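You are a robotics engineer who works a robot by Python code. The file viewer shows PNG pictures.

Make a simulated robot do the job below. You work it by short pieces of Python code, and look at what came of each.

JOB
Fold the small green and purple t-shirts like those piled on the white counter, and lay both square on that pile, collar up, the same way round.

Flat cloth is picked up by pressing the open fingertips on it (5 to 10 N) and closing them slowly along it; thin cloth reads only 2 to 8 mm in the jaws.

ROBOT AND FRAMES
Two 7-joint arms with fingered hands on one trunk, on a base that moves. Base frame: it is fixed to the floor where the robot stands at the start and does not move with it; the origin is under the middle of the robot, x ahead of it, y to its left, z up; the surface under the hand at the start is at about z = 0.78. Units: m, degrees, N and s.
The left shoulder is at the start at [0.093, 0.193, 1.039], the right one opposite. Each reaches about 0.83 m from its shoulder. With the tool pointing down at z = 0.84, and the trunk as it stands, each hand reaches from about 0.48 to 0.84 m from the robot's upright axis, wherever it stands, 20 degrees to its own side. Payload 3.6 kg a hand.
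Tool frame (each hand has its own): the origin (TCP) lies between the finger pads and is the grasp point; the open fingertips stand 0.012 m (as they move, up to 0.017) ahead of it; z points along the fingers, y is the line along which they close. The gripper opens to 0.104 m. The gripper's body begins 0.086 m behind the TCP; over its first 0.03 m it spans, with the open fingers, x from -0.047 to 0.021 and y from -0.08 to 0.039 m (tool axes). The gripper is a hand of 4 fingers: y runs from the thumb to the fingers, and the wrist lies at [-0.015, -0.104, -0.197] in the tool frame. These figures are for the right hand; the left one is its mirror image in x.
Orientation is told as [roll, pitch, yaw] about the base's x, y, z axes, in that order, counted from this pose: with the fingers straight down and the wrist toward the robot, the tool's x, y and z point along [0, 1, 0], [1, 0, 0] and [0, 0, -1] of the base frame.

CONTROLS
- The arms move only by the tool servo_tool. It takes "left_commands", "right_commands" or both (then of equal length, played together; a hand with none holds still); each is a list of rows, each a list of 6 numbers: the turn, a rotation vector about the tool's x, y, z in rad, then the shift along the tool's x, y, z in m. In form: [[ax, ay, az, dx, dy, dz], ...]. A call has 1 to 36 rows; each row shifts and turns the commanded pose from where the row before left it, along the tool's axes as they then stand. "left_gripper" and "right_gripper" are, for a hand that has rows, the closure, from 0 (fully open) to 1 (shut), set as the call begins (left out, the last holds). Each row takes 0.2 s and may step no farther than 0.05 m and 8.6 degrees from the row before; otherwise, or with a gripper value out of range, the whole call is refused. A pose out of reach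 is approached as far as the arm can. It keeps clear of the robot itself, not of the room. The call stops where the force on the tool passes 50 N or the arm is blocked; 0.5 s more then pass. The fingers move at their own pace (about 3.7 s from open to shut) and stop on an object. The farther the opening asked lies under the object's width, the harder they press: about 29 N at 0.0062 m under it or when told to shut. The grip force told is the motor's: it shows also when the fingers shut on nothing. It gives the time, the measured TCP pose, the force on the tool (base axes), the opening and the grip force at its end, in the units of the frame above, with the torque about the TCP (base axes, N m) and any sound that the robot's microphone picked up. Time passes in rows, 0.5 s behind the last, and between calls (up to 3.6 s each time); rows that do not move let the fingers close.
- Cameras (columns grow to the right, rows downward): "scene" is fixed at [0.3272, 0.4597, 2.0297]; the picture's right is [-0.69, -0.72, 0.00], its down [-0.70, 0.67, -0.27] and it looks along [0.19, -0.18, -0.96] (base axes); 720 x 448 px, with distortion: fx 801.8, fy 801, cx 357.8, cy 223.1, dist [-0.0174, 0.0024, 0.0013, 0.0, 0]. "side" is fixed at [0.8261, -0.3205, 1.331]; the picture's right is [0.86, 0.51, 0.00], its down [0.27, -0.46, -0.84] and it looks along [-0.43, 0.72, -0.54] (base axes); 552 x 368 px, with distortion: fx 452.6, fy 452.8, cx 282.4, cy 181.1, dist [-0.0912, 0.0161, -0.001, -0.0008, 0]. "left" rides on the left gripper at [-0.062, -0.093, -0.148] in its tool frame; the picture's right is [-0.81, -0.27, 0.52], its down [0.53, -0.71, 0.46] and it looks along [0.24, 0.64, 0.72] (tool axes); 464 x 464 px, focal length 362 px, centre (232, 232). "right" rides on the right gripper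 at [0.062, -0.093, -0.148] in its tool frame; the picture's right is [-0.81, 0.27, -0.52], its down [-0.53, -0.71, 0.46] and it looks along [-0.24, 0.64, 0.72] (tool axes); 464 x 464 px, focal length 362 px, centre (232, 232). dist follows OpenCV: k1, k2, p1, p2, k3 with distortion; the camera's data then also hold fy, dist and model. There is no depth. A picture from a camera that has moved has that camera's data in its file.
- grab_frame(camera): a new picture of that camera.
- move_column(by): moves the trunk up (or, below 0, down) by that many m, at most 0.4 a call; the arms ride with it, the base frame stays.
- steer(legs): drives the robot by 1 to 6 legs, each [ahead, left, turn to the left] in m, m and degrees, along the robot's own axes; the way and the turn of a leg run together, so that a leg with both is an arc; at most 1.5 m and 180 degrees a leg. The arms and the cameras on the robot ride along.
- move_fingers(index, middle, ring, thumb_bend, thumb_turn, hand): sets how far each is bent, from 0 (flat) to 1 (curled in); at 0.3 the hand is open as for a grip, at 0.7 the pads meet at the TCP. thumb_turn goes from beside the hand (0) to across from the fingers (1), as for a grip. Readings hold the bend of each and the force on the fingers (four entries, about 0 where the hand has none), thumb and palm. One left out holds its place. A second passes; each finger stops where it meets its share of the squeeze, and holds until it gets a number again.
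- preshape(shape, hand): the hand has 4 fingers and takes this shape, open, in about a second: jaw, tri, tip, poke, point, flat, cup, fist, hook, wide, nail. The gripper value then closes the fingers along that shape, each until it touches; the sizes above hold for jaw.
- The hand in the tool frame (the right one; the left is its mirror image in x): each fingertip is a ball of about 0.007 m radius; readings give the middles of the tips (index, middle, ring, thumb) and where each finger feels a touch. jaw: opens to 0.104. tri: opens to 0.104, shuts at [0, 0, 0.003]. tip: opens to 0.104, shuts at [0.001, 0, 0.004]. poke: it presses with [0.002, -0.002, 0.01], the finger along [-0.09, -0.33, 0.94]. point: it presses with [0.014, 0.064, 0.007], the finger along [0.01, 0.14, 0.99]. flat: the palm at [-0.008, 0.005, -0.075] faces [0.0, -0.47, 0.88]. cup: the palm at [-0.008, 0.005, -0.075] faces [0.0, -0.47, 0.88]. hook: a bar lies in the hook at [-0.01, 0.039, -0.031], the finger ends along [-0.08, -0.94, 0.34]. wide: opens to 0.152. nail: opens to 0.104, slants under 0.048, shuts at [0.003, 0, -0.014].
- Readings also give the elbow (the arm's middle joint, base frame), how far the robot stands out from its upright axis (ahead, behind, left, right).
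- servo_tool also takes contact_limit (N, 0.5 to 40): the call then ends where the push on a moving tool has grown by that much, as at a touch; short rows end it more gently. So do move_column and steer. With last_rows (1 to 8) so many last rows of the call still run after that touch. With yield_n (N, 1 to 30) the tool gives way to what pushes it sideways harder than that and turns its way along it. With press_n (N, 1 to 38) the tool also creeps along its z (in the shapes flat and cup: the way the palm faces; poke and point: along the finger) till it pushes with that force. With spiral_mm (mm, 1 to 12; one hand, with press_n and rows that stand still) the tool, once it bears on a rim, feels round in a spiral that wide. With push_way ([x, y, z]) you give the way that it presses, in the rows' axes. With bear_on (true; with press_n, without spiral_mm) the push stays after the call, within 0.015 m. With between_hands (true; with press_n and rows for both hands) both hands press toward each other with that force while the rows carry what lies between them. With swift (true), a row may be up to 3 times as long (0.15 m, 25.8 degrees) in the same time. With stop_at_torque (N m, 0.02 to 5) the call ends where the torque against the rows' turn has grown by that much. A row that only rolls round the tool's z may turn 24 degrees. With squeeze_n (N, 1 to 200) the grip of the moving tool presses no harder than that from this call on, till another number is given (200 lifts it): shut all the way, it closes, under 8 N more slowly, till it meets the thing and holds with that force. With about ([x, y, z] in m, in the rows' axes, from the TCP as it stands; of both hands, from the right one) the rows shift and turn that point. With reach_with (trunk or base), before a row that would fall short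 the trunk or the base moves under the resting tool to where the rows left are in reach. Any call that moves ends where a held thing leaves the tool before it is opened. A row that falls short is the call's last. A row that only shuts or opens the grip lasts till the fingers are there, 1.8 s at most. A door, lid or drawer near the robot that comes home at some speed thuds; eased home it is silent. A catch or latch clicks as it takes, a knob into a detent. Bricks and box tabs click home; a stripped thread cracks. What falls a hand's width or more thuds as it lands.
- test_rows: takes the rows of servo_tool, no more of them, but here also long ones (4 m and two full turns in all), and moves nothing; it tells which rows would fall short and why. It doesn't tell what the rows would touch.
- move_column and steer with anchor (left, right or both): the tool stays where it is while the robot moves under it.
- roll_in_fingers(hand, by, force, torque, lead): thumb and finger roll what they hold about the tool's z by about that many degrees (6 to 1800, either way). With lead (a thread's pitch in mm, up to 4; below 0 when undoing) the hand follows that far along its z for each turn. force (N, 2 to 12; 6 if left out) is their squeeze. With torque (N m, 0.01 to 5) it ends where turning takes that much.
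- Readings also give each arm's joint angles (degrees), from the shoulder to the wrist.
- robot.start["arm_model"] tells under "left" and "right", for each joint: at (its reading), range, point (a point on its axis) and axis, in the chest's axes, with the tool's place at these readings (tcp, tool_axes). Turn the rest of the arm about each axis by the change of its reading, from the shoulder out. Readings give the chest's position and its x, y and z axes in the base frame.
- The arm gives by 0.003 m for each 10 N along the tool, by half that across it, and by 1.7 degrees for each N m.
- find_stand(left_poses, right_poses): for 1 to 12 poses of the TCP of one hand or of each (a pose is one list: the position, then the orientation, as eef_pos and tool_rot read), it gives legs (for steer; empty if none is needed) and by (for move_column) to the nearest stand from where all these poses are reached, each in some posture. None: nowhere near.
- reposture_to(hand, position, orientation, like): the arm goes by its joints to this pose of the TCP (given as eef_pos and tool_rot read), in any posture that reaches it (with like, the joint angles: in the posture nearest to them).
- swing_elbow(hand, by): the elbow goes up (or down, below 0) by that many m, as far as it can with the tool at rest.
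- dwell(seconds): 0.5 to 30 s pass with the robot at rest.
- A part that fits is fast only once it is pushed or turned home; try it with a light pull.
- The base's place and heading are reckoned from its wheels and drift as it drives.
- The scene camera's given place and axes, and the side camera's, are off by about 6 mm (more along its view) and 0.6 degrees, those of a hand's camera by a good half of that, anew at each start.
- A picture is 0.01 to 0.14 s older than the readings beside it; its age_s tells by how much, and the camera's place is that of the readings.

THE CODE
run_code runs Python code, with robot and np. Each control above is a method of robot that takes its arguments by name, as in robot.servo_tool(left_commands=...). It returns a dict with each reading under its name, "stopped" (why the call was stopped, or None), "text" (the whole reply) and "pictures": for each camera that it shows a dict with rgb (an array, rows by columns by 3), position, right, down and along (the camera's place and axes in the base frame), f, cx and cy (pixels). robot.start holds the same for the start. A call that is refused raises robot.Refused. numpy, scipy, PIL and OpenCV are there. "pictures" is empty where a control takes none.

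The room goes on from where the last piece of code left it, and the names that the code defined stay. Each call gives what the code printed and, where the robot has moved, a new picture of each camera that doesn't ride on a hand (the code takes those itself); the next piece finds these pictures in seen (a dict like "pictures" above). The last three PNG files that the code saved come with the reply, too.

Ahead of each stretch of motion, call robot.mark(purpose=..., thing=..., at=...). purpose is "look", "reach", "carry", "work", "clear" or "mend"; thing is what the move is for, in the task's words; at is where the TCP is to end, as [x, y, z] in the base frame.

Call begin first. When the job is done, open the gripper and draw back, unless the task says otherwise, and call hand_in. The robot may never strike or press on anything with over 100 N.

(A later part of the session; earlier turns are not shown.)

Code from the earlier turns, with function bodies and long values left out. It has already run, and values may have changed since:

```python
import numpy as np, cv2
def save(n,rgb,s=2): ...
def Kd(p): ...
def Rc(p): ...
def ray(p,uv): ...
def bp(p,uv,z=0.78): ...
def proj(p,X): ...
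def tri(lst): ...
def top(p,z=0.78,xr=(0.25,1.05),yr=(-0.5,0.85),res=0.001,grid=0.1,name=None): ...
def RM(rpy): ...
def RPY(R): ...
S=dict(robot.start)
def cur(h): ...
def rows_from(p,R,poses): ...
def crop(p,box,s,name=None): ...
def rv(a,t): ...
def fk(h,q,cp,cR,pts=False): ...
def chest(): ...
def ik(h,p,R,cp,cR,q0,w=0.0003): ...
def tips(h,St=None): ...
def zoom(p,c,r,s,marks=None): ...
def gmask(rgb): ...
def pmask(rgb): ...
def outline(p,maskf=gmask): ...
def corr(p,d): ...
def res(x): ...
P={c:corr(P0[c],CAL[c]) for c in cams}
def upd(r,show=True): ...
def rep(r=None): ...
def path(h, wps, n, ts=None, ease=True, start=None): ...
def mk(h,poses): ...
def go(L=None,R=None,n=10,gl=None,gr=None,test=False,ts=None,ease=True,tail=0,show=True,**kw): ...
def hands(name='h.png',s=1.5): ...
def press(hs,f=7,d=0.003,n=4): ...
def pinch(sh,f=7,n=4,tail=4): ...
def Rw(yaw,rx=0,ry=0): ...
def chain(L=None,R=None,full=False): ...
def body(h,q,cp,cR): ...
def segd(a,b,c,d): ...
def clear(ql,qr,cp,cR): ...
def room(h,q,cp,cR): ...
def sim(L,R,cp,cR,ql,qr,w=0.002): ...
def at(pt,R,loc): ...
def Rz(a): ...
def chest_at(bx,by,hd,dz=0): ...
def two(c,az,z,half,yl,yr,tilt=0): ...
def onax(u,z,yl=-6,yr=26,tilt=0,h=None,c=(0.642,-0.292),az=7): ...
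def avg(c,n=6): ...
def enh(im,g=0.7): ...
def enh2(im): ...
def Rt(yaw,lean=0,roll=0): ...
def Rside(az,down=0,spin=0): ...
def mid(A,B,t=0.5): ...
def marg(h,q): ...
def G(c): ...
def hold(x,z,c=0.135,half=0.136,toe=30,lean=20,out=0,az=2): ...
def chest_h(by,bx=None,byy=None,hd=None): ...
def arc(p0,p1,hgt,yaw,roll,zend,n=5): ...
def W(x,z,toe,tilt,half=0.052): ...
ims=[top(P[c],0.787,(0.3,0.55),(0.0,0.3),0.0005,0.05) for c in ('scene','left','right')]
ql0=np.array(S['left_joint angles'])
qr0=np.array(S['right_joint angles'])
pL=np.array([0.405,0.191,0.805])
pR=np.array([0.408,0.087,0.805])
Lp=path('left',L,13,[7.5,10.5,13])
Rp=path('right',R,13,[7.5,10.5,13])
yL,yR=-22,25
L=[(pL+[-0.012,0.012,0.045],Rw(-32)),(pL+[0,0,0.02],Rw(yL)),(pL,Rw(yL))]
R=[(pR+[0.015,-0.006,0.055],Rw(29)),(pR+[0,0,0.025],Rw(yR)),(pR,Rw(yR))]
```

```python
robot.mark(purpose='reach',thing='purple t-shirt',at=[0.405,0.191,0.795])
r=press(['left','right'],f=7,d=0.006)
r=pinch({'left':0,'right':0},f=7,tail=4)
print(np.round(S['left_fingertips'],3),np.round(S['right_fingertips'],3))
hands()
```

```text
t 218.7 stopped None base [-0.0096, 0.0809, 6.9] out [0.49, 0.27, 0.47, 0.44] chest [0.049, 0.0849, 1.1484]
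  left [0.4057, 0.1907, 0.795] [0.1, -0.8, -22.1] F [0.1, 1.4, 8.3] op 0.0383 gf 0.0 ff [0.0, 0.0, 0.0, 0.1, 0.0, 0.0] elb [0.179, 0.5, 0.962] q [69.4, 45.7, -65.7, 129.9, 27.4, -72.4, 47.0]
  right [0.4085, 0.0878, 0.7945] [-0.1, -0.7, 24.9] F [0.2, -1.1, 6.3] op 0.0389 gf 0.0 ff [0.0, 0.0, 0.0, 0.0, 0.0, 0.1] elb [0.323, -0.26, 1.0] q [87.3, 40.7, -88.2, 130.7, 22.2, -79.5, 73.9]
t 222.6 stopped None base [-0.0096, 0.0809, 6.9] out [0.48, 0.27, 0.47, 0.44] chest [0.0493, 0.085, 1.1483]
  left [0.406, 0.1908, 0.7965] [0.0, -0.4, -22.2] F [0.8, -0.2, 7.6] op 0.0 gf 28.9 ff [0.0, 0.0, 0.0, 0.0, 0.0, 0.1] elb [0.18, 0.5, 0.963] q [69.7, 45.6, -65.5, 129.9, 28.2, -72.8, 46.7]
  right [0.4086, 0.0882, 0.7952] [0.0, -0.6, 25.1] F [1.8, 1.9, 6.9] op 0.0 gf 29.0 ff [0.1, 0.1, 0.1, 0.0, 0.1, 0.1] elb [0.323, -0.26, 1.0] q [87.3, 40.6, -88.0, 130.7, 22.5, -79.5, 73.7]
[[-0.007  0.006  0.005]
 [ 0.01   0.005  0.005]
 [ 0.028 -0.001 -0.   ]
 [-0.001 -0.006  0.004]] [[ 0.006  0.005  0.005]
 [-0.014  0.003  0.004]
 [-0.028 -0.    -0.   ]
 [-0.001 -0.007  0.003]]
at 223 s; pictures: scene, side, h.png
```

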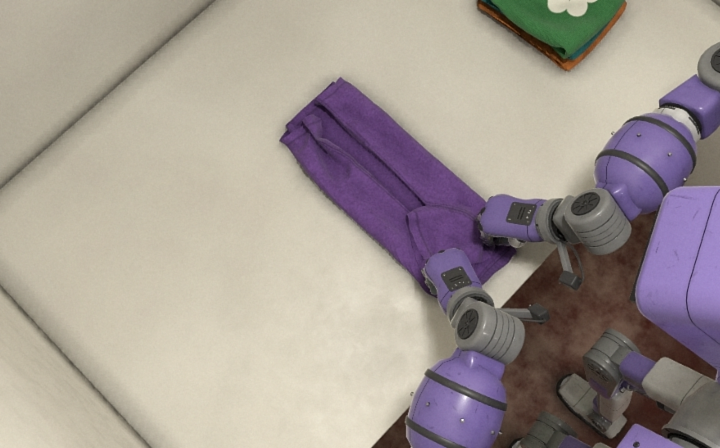

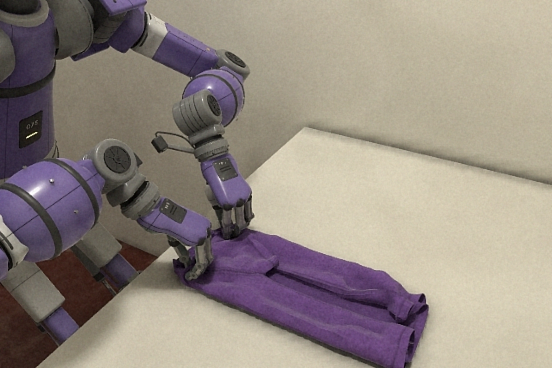

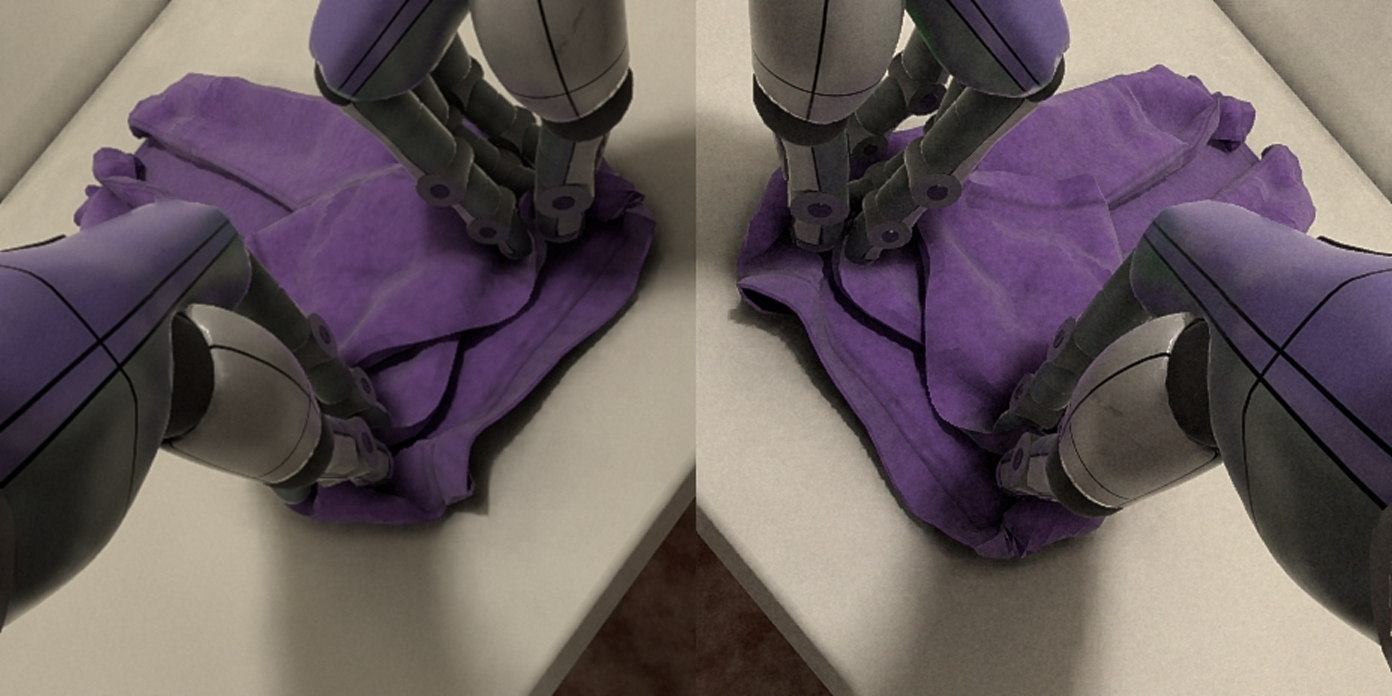

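```python
top(avg('scene',4),0.79,(0.3,0.85),(0.0,0.3),0.0007,0.05,'t.png')
robot.mark(purpose='work',thing='purple t-shirt',at=[0.415,0.191,0.84])
r=go([((0.413,0.191,0.843),Rw(yL,0,3))],[((0.416,0.088,0.843),Rw(yR,0,3))],n=5)
print(np.round(S['left_fingertips'],3),np.round(S['right_fingertips'],3))
hands()
```

```text
t 224.6 stopped None base [-0.0096, 0.0809, 6.9] out [0.49, 0.27, 0.46, 0.44] chest [0.0499, 0.0849, 1.1483]
  left [0.4126, 0.1913, 0.8401] [-1.2, 3.2, -21.6] F [0.1, -0.1, -0.3] op 0.0 gf 29.5 ff [0.0, 0.1, 0.0, 0.0, 0.1, 0.0] elb [0.205, 0.495, 0.979] q [76.2, 43.7, -61.5, 130.4, 39.7, -80.9, 45.9]
  right [0.4154, 0.0865, 0.839] [1.0, 3.2, 25.1] F [-0.1, 0.1, -0.2] op 0.0 gf 28.6 ff [0.0, 0.0, 0.0, 0.0, 0.0, 0.0] elb [0.337, -0.259, 1.024] q [92.7, 40.7, -82.1, 131.6, 36.2, -83.1, 70.5]
[[-0.007  0.006  0.005]
 [ 0.01   0.005  0.005]
 [ 0.028 -0.001 -0.   ]
 [-0.002 -0.006  0.004]] [[ 0.006  0.005  0.005]
 [-0.014  0.003  0.004]
 [-0.028 -0.    -0.   ]
 [-0.001 -0.007  0.003]]
at 225 s; pictures: scene, side, t.png, h.png
```

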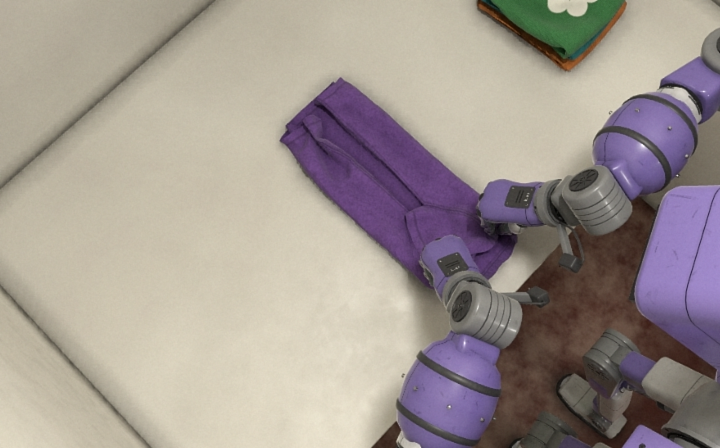

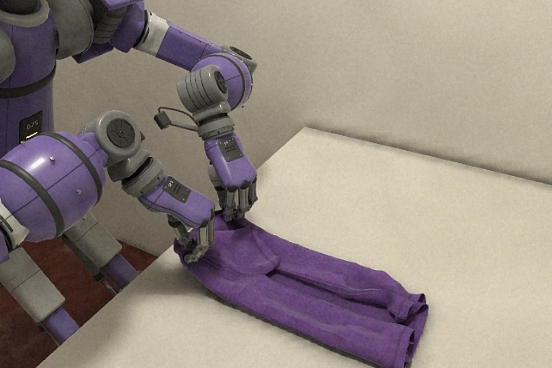

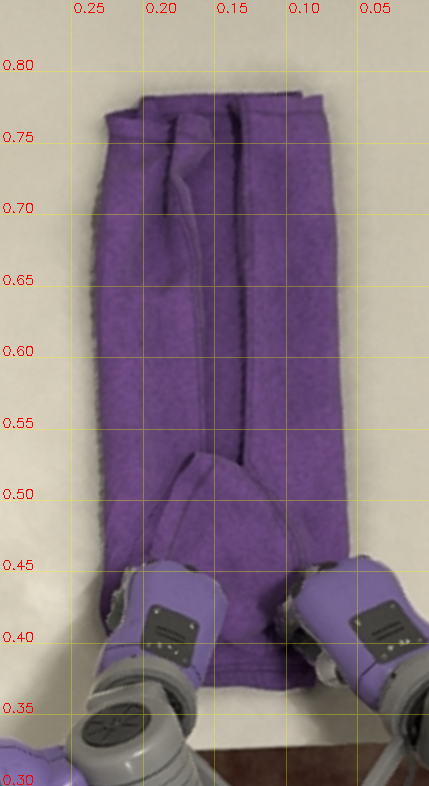

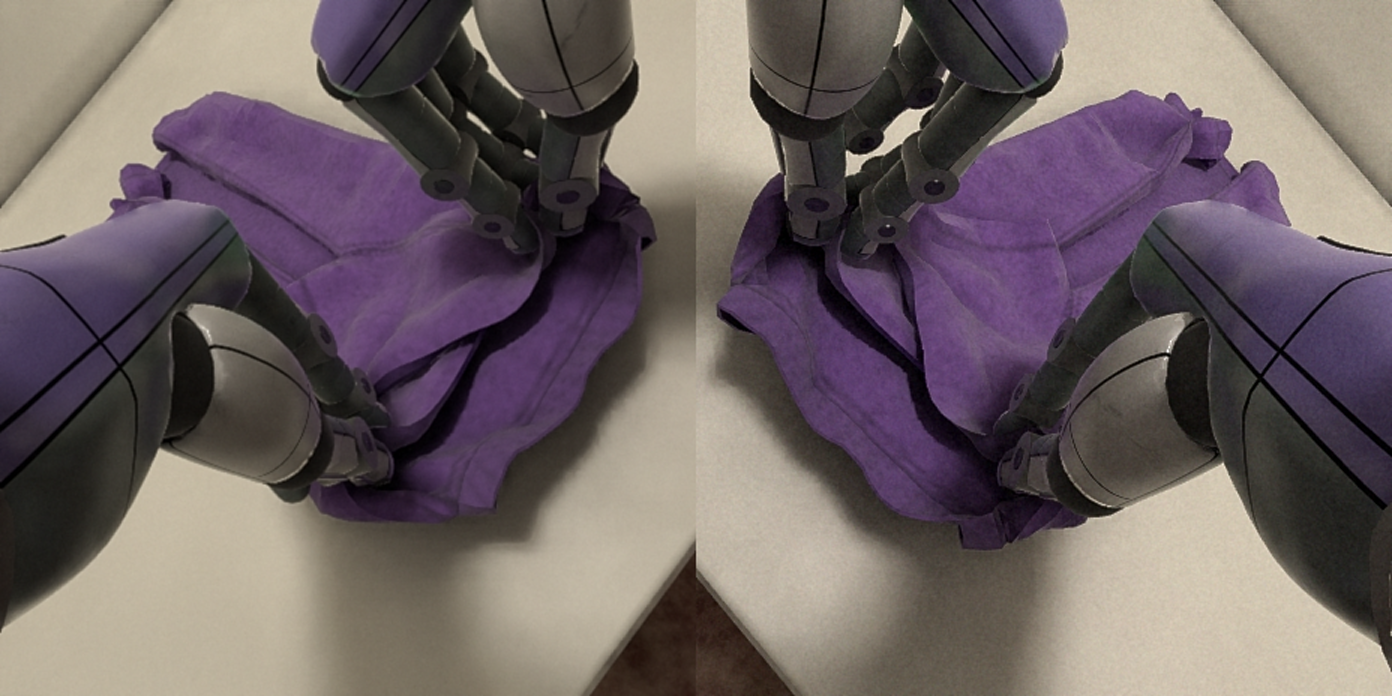

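```python
def W(x,z,tilt,half=0.0518): return two((x,0.1393+(x-0.407)*0.033),1.2,z,half,yL,yR,tilt)
robot.mark(purpose='work',thing='purple t-shirt',at=[0.725,0.2,0.83])
A=[W(0.452,0.885,10),W(0.505,0.912,18)]
r=go([a[0] for a in A],[a[1] for a in A],n=8)
if r is not None:
    hd=np.radians(S['robot x, y, heading'][2]-2)
    r=upd(robot.steer(legs=[[0.14*np.cos(hd),-0.14*np.sin(hd),0]]))
hands(); save('d.png',P['side']['rgb'],2.5)
```

```text
t 226.9 stopped None base [-0.0077, 0.0791, 6.6] out [0.6, 0.27, 0.4, 0.42] chest [0.0495, 0.085, 1.1495]
  left [0.5032, 0.1932, 0.9121] [-7.2, 16.2, -23.2] F [0.2, -0.1, 0.0] op 0.0 gf 28.8 ff [0.1, 0.0, 0.0, 0.0, 0.1, 0.1] elb [0.287, 0.443, 1.028] q [93.7, 30.1, -55.7, 99.4, 64.4, -90.9, 30.8]
  right [0.5068, 0.0907, 0.9122] [7.8, 16.3, 26.0] F [-0.2, 0.2, -0.2] op 0.0 gf 29.4 ff [0.0, 0.0, 0.0, 0.1, 0.0, 0.1] elb [0.369, -0.227, 1.073] q [104.3, 34.6, -71.5, 103.3, 68.6, -82.7, 49.2]
t 228.8 stopped None base [0.1367, 0.0853, 7.0] out [0.6, 0.27, 0.4, 0.42] chest [0.1915, 0.0909, 1.1495]
  left [0.6447, 0.2012, 0.9123] [-7.4, 16.6, -23.0] F [0.2, -0.3, 0.0] op 0.0 gf 28.9 ff [0.0, 0.0, 0.0, 0.0, 0.1, 0.0] elb [0.428, 0.449, 1.028] q [93.8, 30.0, -55.6, 99.0, 64.8, -91.2, 30.6]
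  right [0.6485, 0.0983, 0.9127] [7.9, 16.6, 26.3] F [-0.3, 0.0, -0.4] op 0.0 gf 28.8 ff [0.1, 0.0, 0.0, 0.0, 0.0, 0.0] elb [0.513, -0.22, 1.074] q [104.3, 34.5, -71.4, 103.1, 69.0, -82.8, 49.1]
at 229 s; pictures: scene, side, h.png, d.png
```

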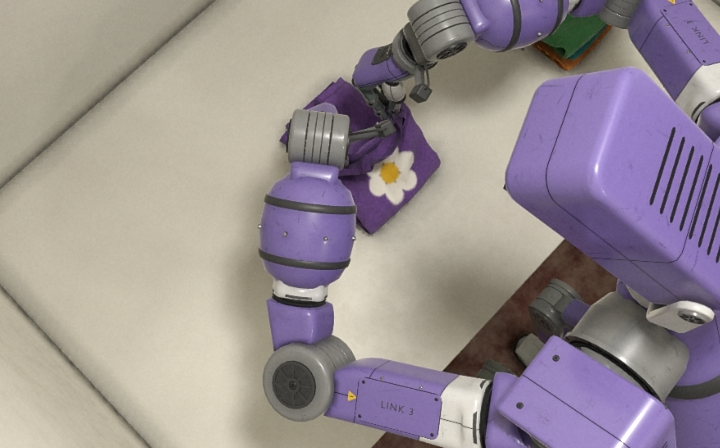

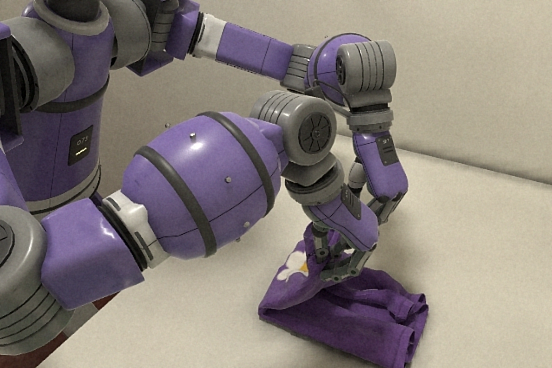

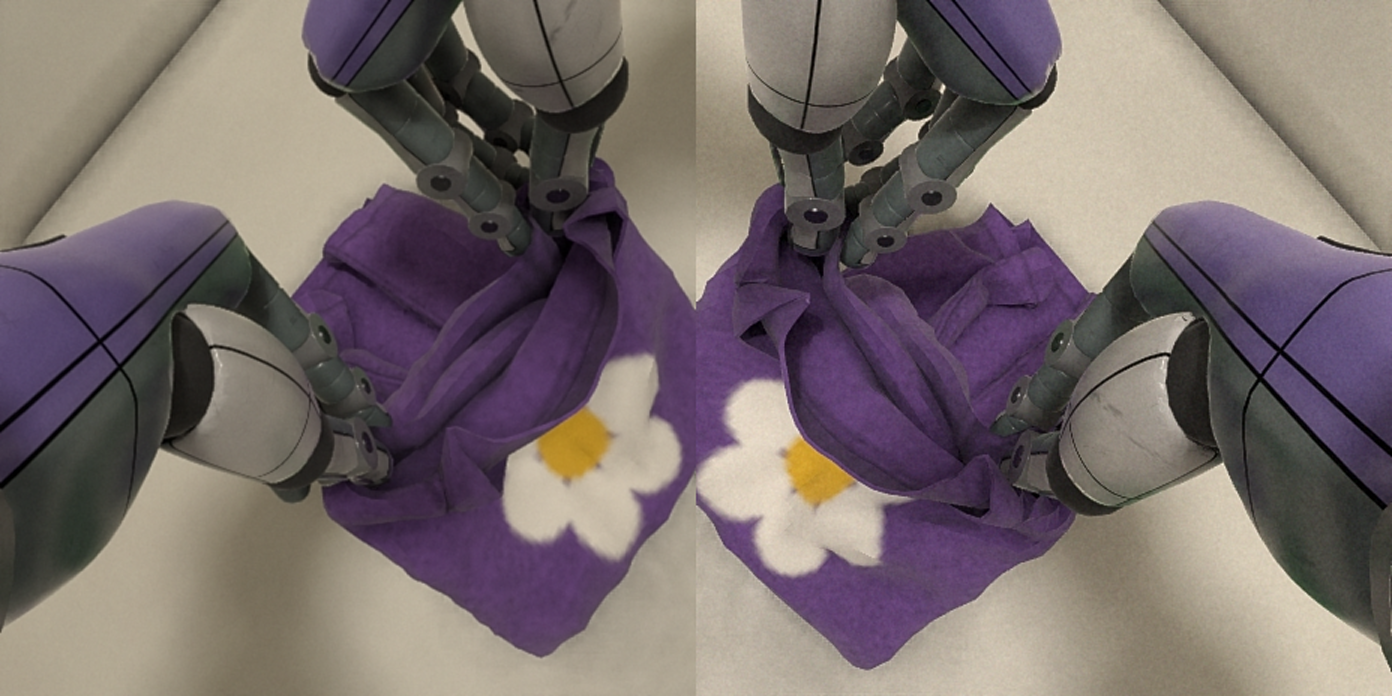

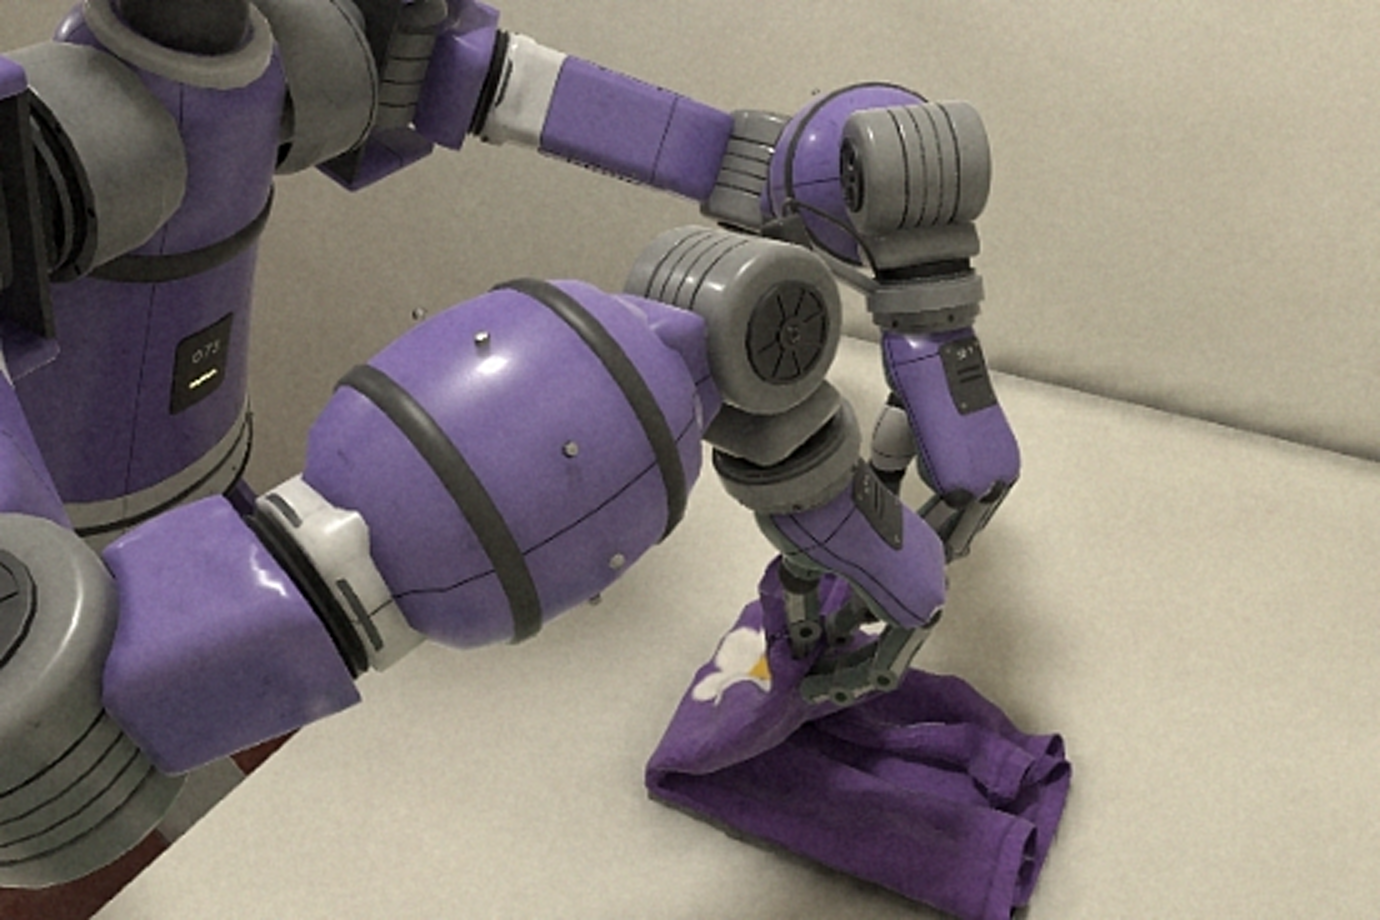

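```python
print(S['clock'],S['robot x, y, heading'],S['left_eef_pos'],S['right_eef_pos'])
hands()
ims=[top(P[c],0.79,(0.5,0.85),(0.02,0.28),0.0005,0.05) for c in ('scene','left','right')]
save('t.png',np.hstack(ims),1)
ql0=np.array(S['left_joint angles']); qr0=np.array(S['right_joint angles'])
seq=[W(0.68,0.89,26),W(0.71,0.855,34),W(0.725,0.828,40),W(0.735,0.828,40),W(0.75,0.83,35),W(0.77,0.83,25)]
sim([s[0] for s in seq],[s[1] for s in seq],*chest(),ql0,qr0)
print(chain([s[0] for s in seq],[s[1] for s in seq]))
```

```text
228.8 [0.1367, 0.0853, 7.0] [0.6447, 0.2012, 0.9123] [0.6485, 0.0983, 0.9127]
0 0 [ 97  22 -57  79  68 -92  22] [104  29 -71  86  75 -83  38] [0.02 6.   6.  ] (np.float64(0.147), np.float64(0.222)) (np.float64(0.147), np.float64(0.256))
0 0 [100  12 -58  53  69 -91   9] [103  21 -71  64  79 -84  26] [0.02 6.   6.  ] (np.float64(0.104), np.float64(0.275)) (np.float64(0.104), np.float64(0.3))
0 0 [107  -4 -58  14  70 -87 -10] [103  12 -70  42  82 -85  14] [0.02 6.   6.  ] (np.float64(0.071), np.float64(0.34)) (np.float64(0.071), np.float64(0.349))
7 0 [108  -5 -58  11  70 -85 -11] [105   8 -70  34  82 -84  10] [0.021 6.    6.   ] (np.float64(0.073), np.float64(0.34)) (np.float64(0.071), np.float64(0.361))
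4 0 [108  -5 -58  11  69 -82 -12] [105  10 -71  38  80 -81  11] [0.021 6.    6.   ] (np.float64(0.08), np.float64(0.34)) (np.float64(0.078), np.float64(0.359))
0 0 [103   4 -59  33  66 -77  -3] [103  15 -72  50  74 -74  16] [0.02 6.   6.  ] (np.float64(0.088), np.float64(0.317)) (np.float64(0.088), np.float64(0.331))
['left hand would fall short: row 4, 5 (row 4: the arm is stretched; short by 0.011 m and 0.0 degrees; another posture of the arm reaches the last pose; with reach_with the robot looks for a place from which the rows are in reach)']
at 229 s; pictures: scene, side, h.png, t.png
```

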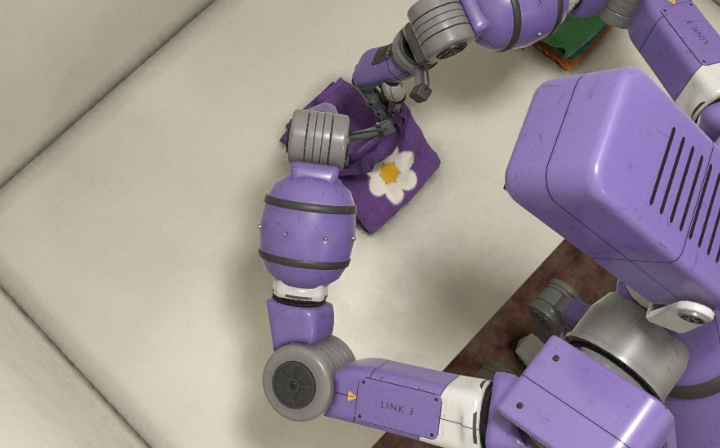

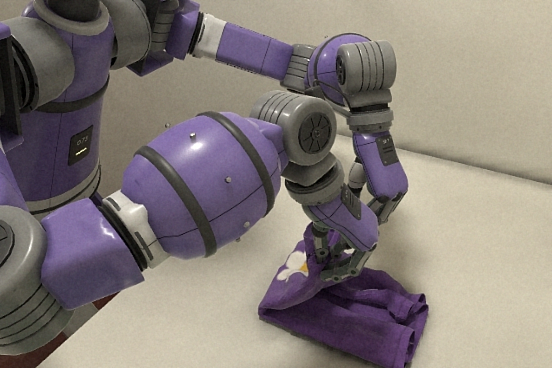

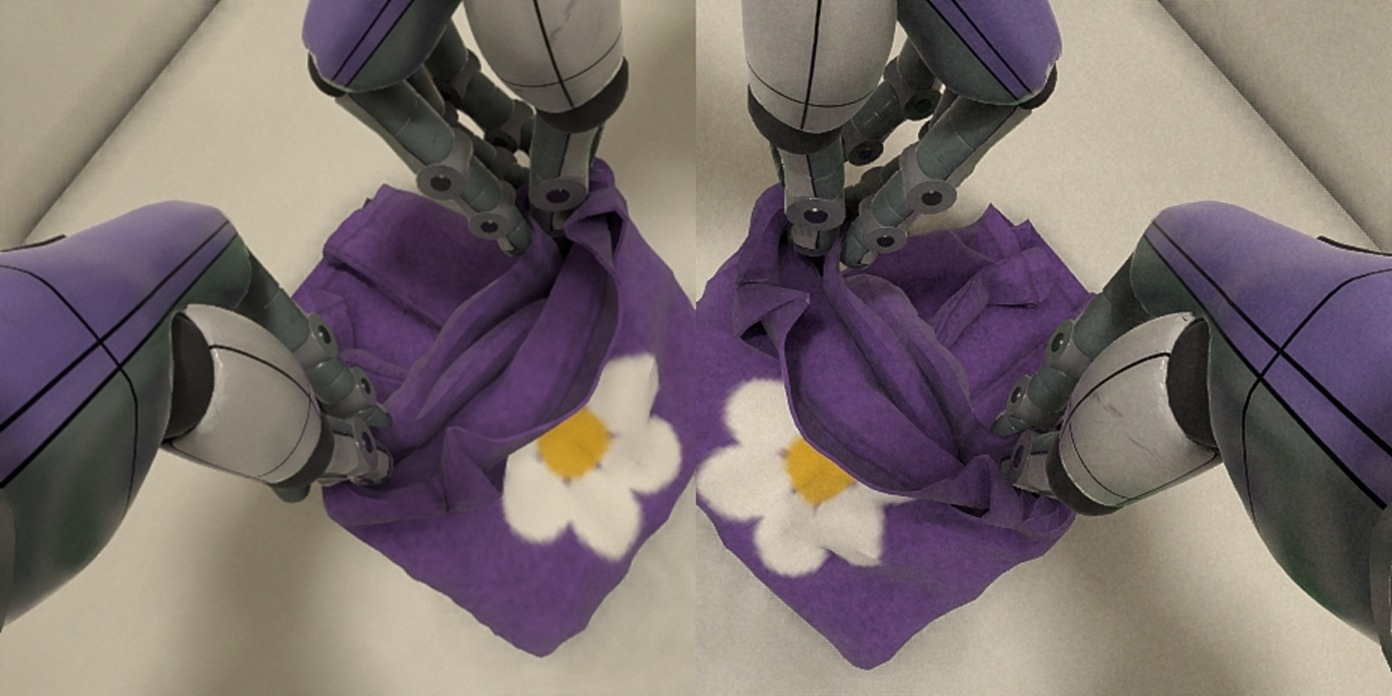

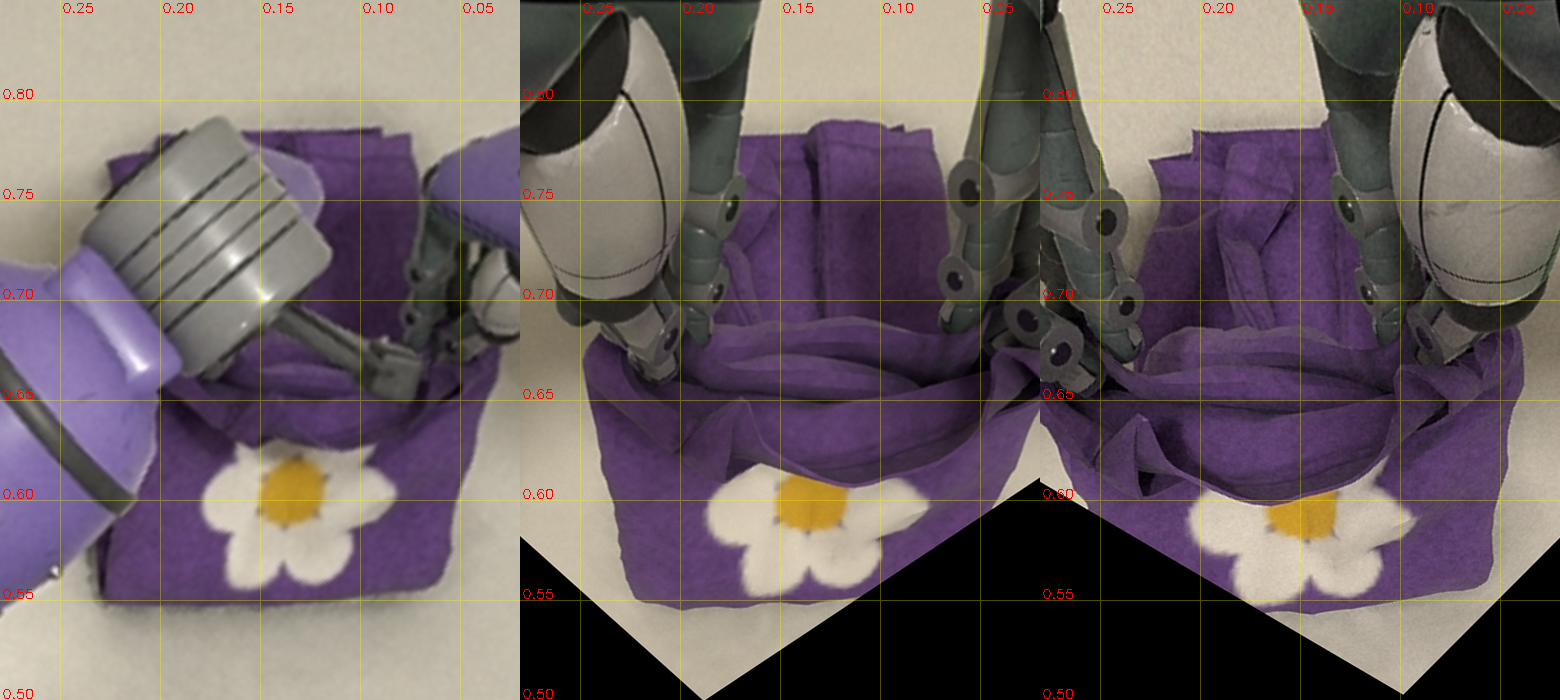

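```python
A=[W(0.685,0.888,25),W(0.712,0.857,31),W(0.724,0.830,35)]
r=go([a[0] for a in A],[a[1] for a in A],n=9)
hands()
ims=[top(P[c],0.80,(0.5,0.85),(0.02,0.28),0.0005,0.05) for c in ('scene','left','right')]
save('t.png',np.hstack(ims),1); save('d.png',P['side']['rgb'],2.5)
```

```text
t 231.1 stopped None base [0.137, 0.0853, 7.0] out [0.69, 0.27, 0.28, 0.33] chest [0.1922, 0.091, 1.1495]
  left [0.7238, 0.2021, 0.8296] [-15.3, 31.7, -26.3] F [1.0, -0.3, 0.7] op 0.0 gf 29.2 ff [0.1, 0.0, 0.0, 0.1, 0.1, 0.1] elb [0.482, 0.334, 1.049] q [100.6, 7.1, -58.6, 40.1, 68.5, -87.3, 2.3]
  right [0.7254, 0.0975, 0.8294] [15.7, 31.5, 29.5] F [-0.2, 0.1, -0.1] op 0.0 gf 29.7 ff [0.1, 0.0, 0.0, 0.1, 0.1, 0.0] elb [0.532, -0.127, 1.052] q [101.8, 16.9, -71.0, 54.4, 78.9, -81.5, 19.9]
at 231 s; pictures: scene, side, h.png, t.png, d.png
```

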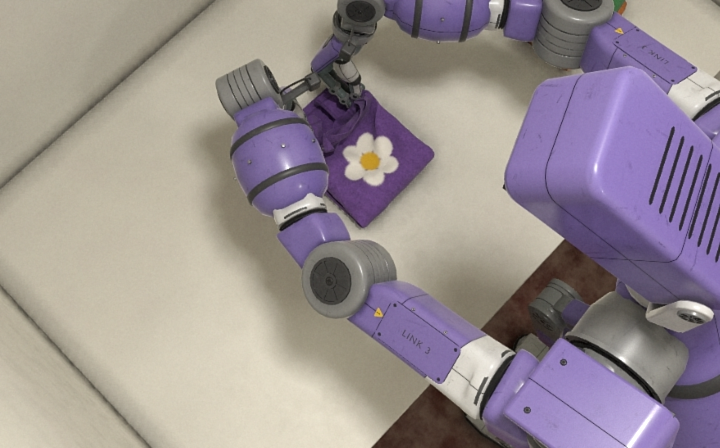

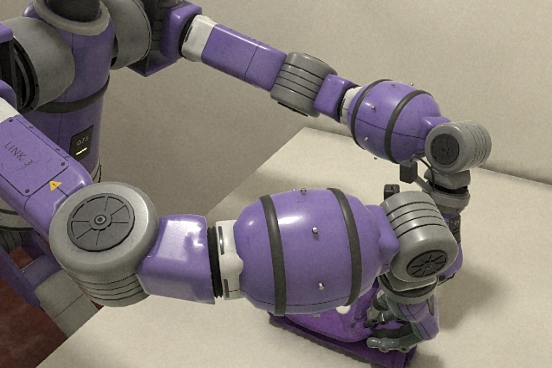

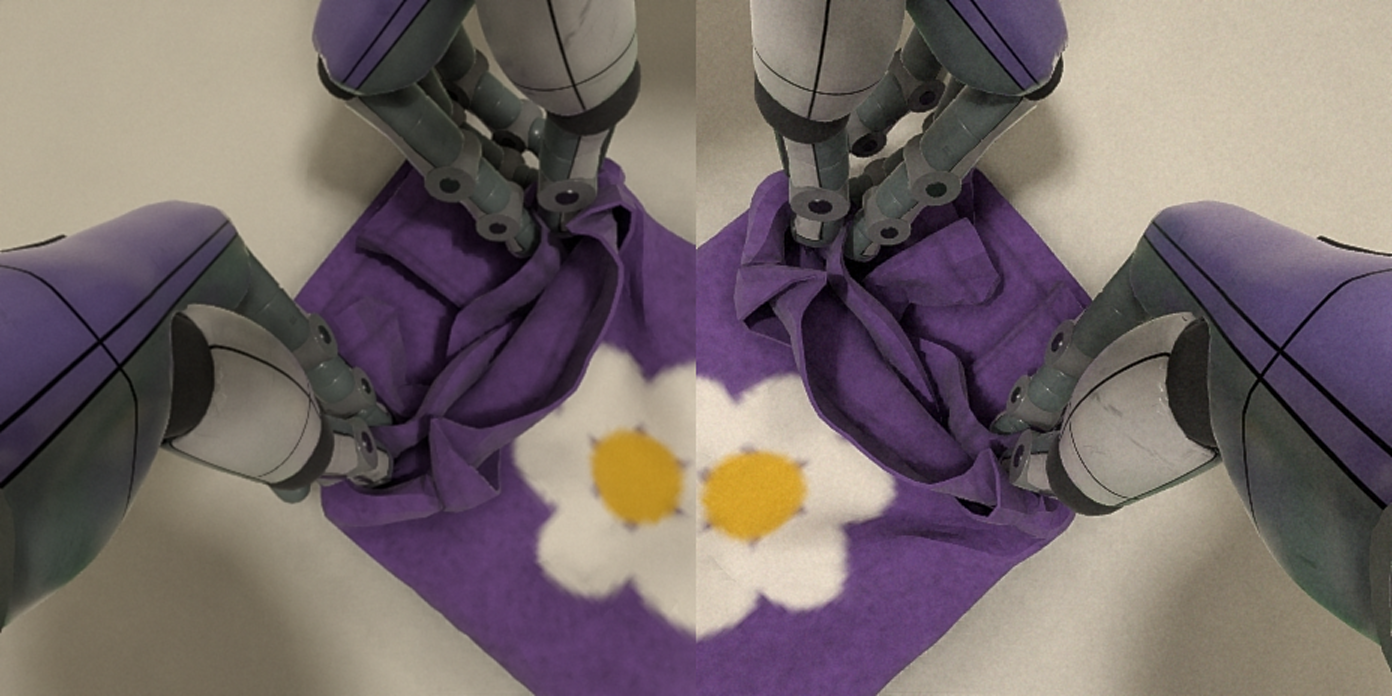

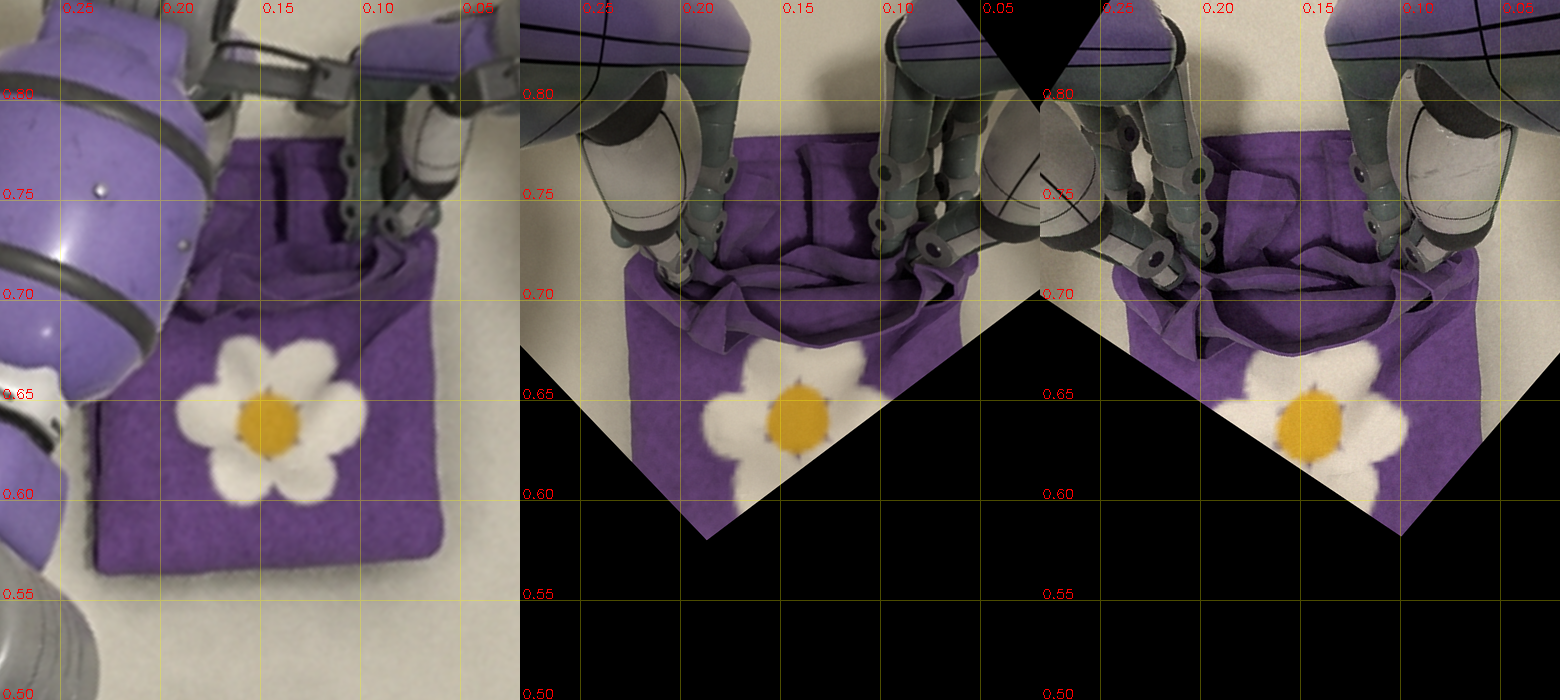

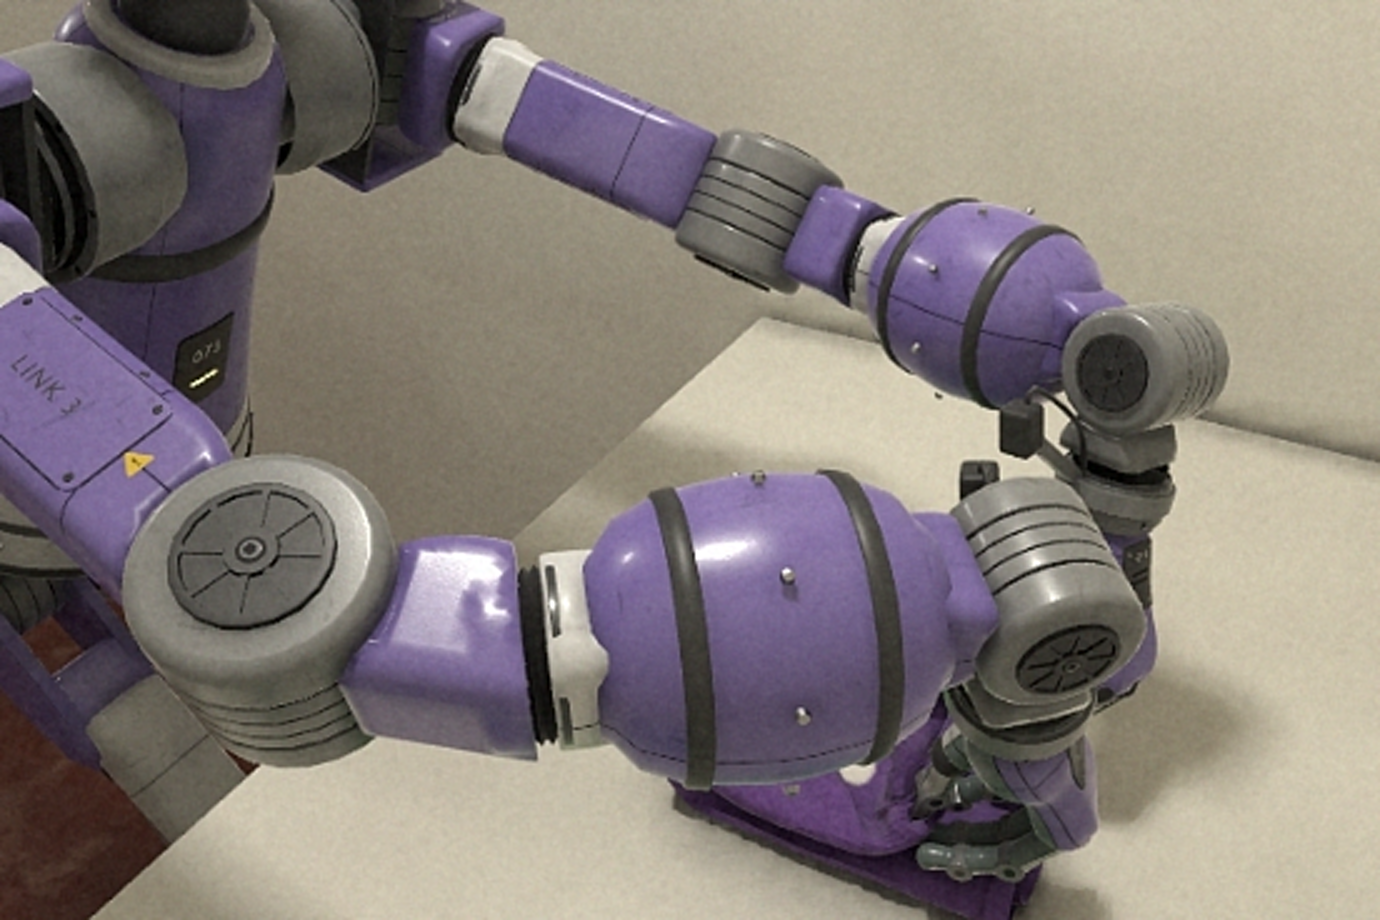

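```python
robot.mark(purpose='clear',thing='purple t-shirt',at=[0.72,0.2,0.885])
A=[W(0.738,0.830,22),W(0.746,0.848,14),W(0.735,0.885,14)]
r=go([a[0] for a in A],[a[1] for a in A],n=11,ts=[4.5,7.5,11],ease=False,gl=0.63,gr=0.63)
hands()
ims=[top(P[c],0.81,(0.5,0.85),(0.02,0.28),0.0005,0.05) for c in ('scene','left','right')]
save('t.png',np.hstack(ims),1); save('d.png',P['side']['rgb'],2.5)
```

```text
t 233.8 stopped None base [0.137, 0.0853, 7.0] out [0.68, 0.27, 0.36, 0.39] chest [0.1922, 0.0909, 1.1497]
  left [0.734, 0.2025, 0.8849] [-5.6, 12.9, -22.7] F [0.1, -0.1, -0.1] op 0.0396 gf 0.1 ff [0.0, 0.1, 0.0, 0.0, 0.0, 0.0] elb [0.455, 0.409, 1.037] q [97.2, 21.6, -58.5, 75.9, 61.0, -80.4, 17.4]
  right [0.7365, 0.098, 0.885] [6.0, 12.9, 25.8] F [-0.1, 0.1, -0.3] op 0.0396 gf 0.0 ff [0.0, 0.0, 0.1, 0.1, 0.0, 0.1] elb [0.524, -0.188, 1.068] q [104.1, 28.3, -72.6, 82.7, 65.8, -74.4, 35.5]
at 234 s; pictures: scene, side, h.png, t.png, d.png
```

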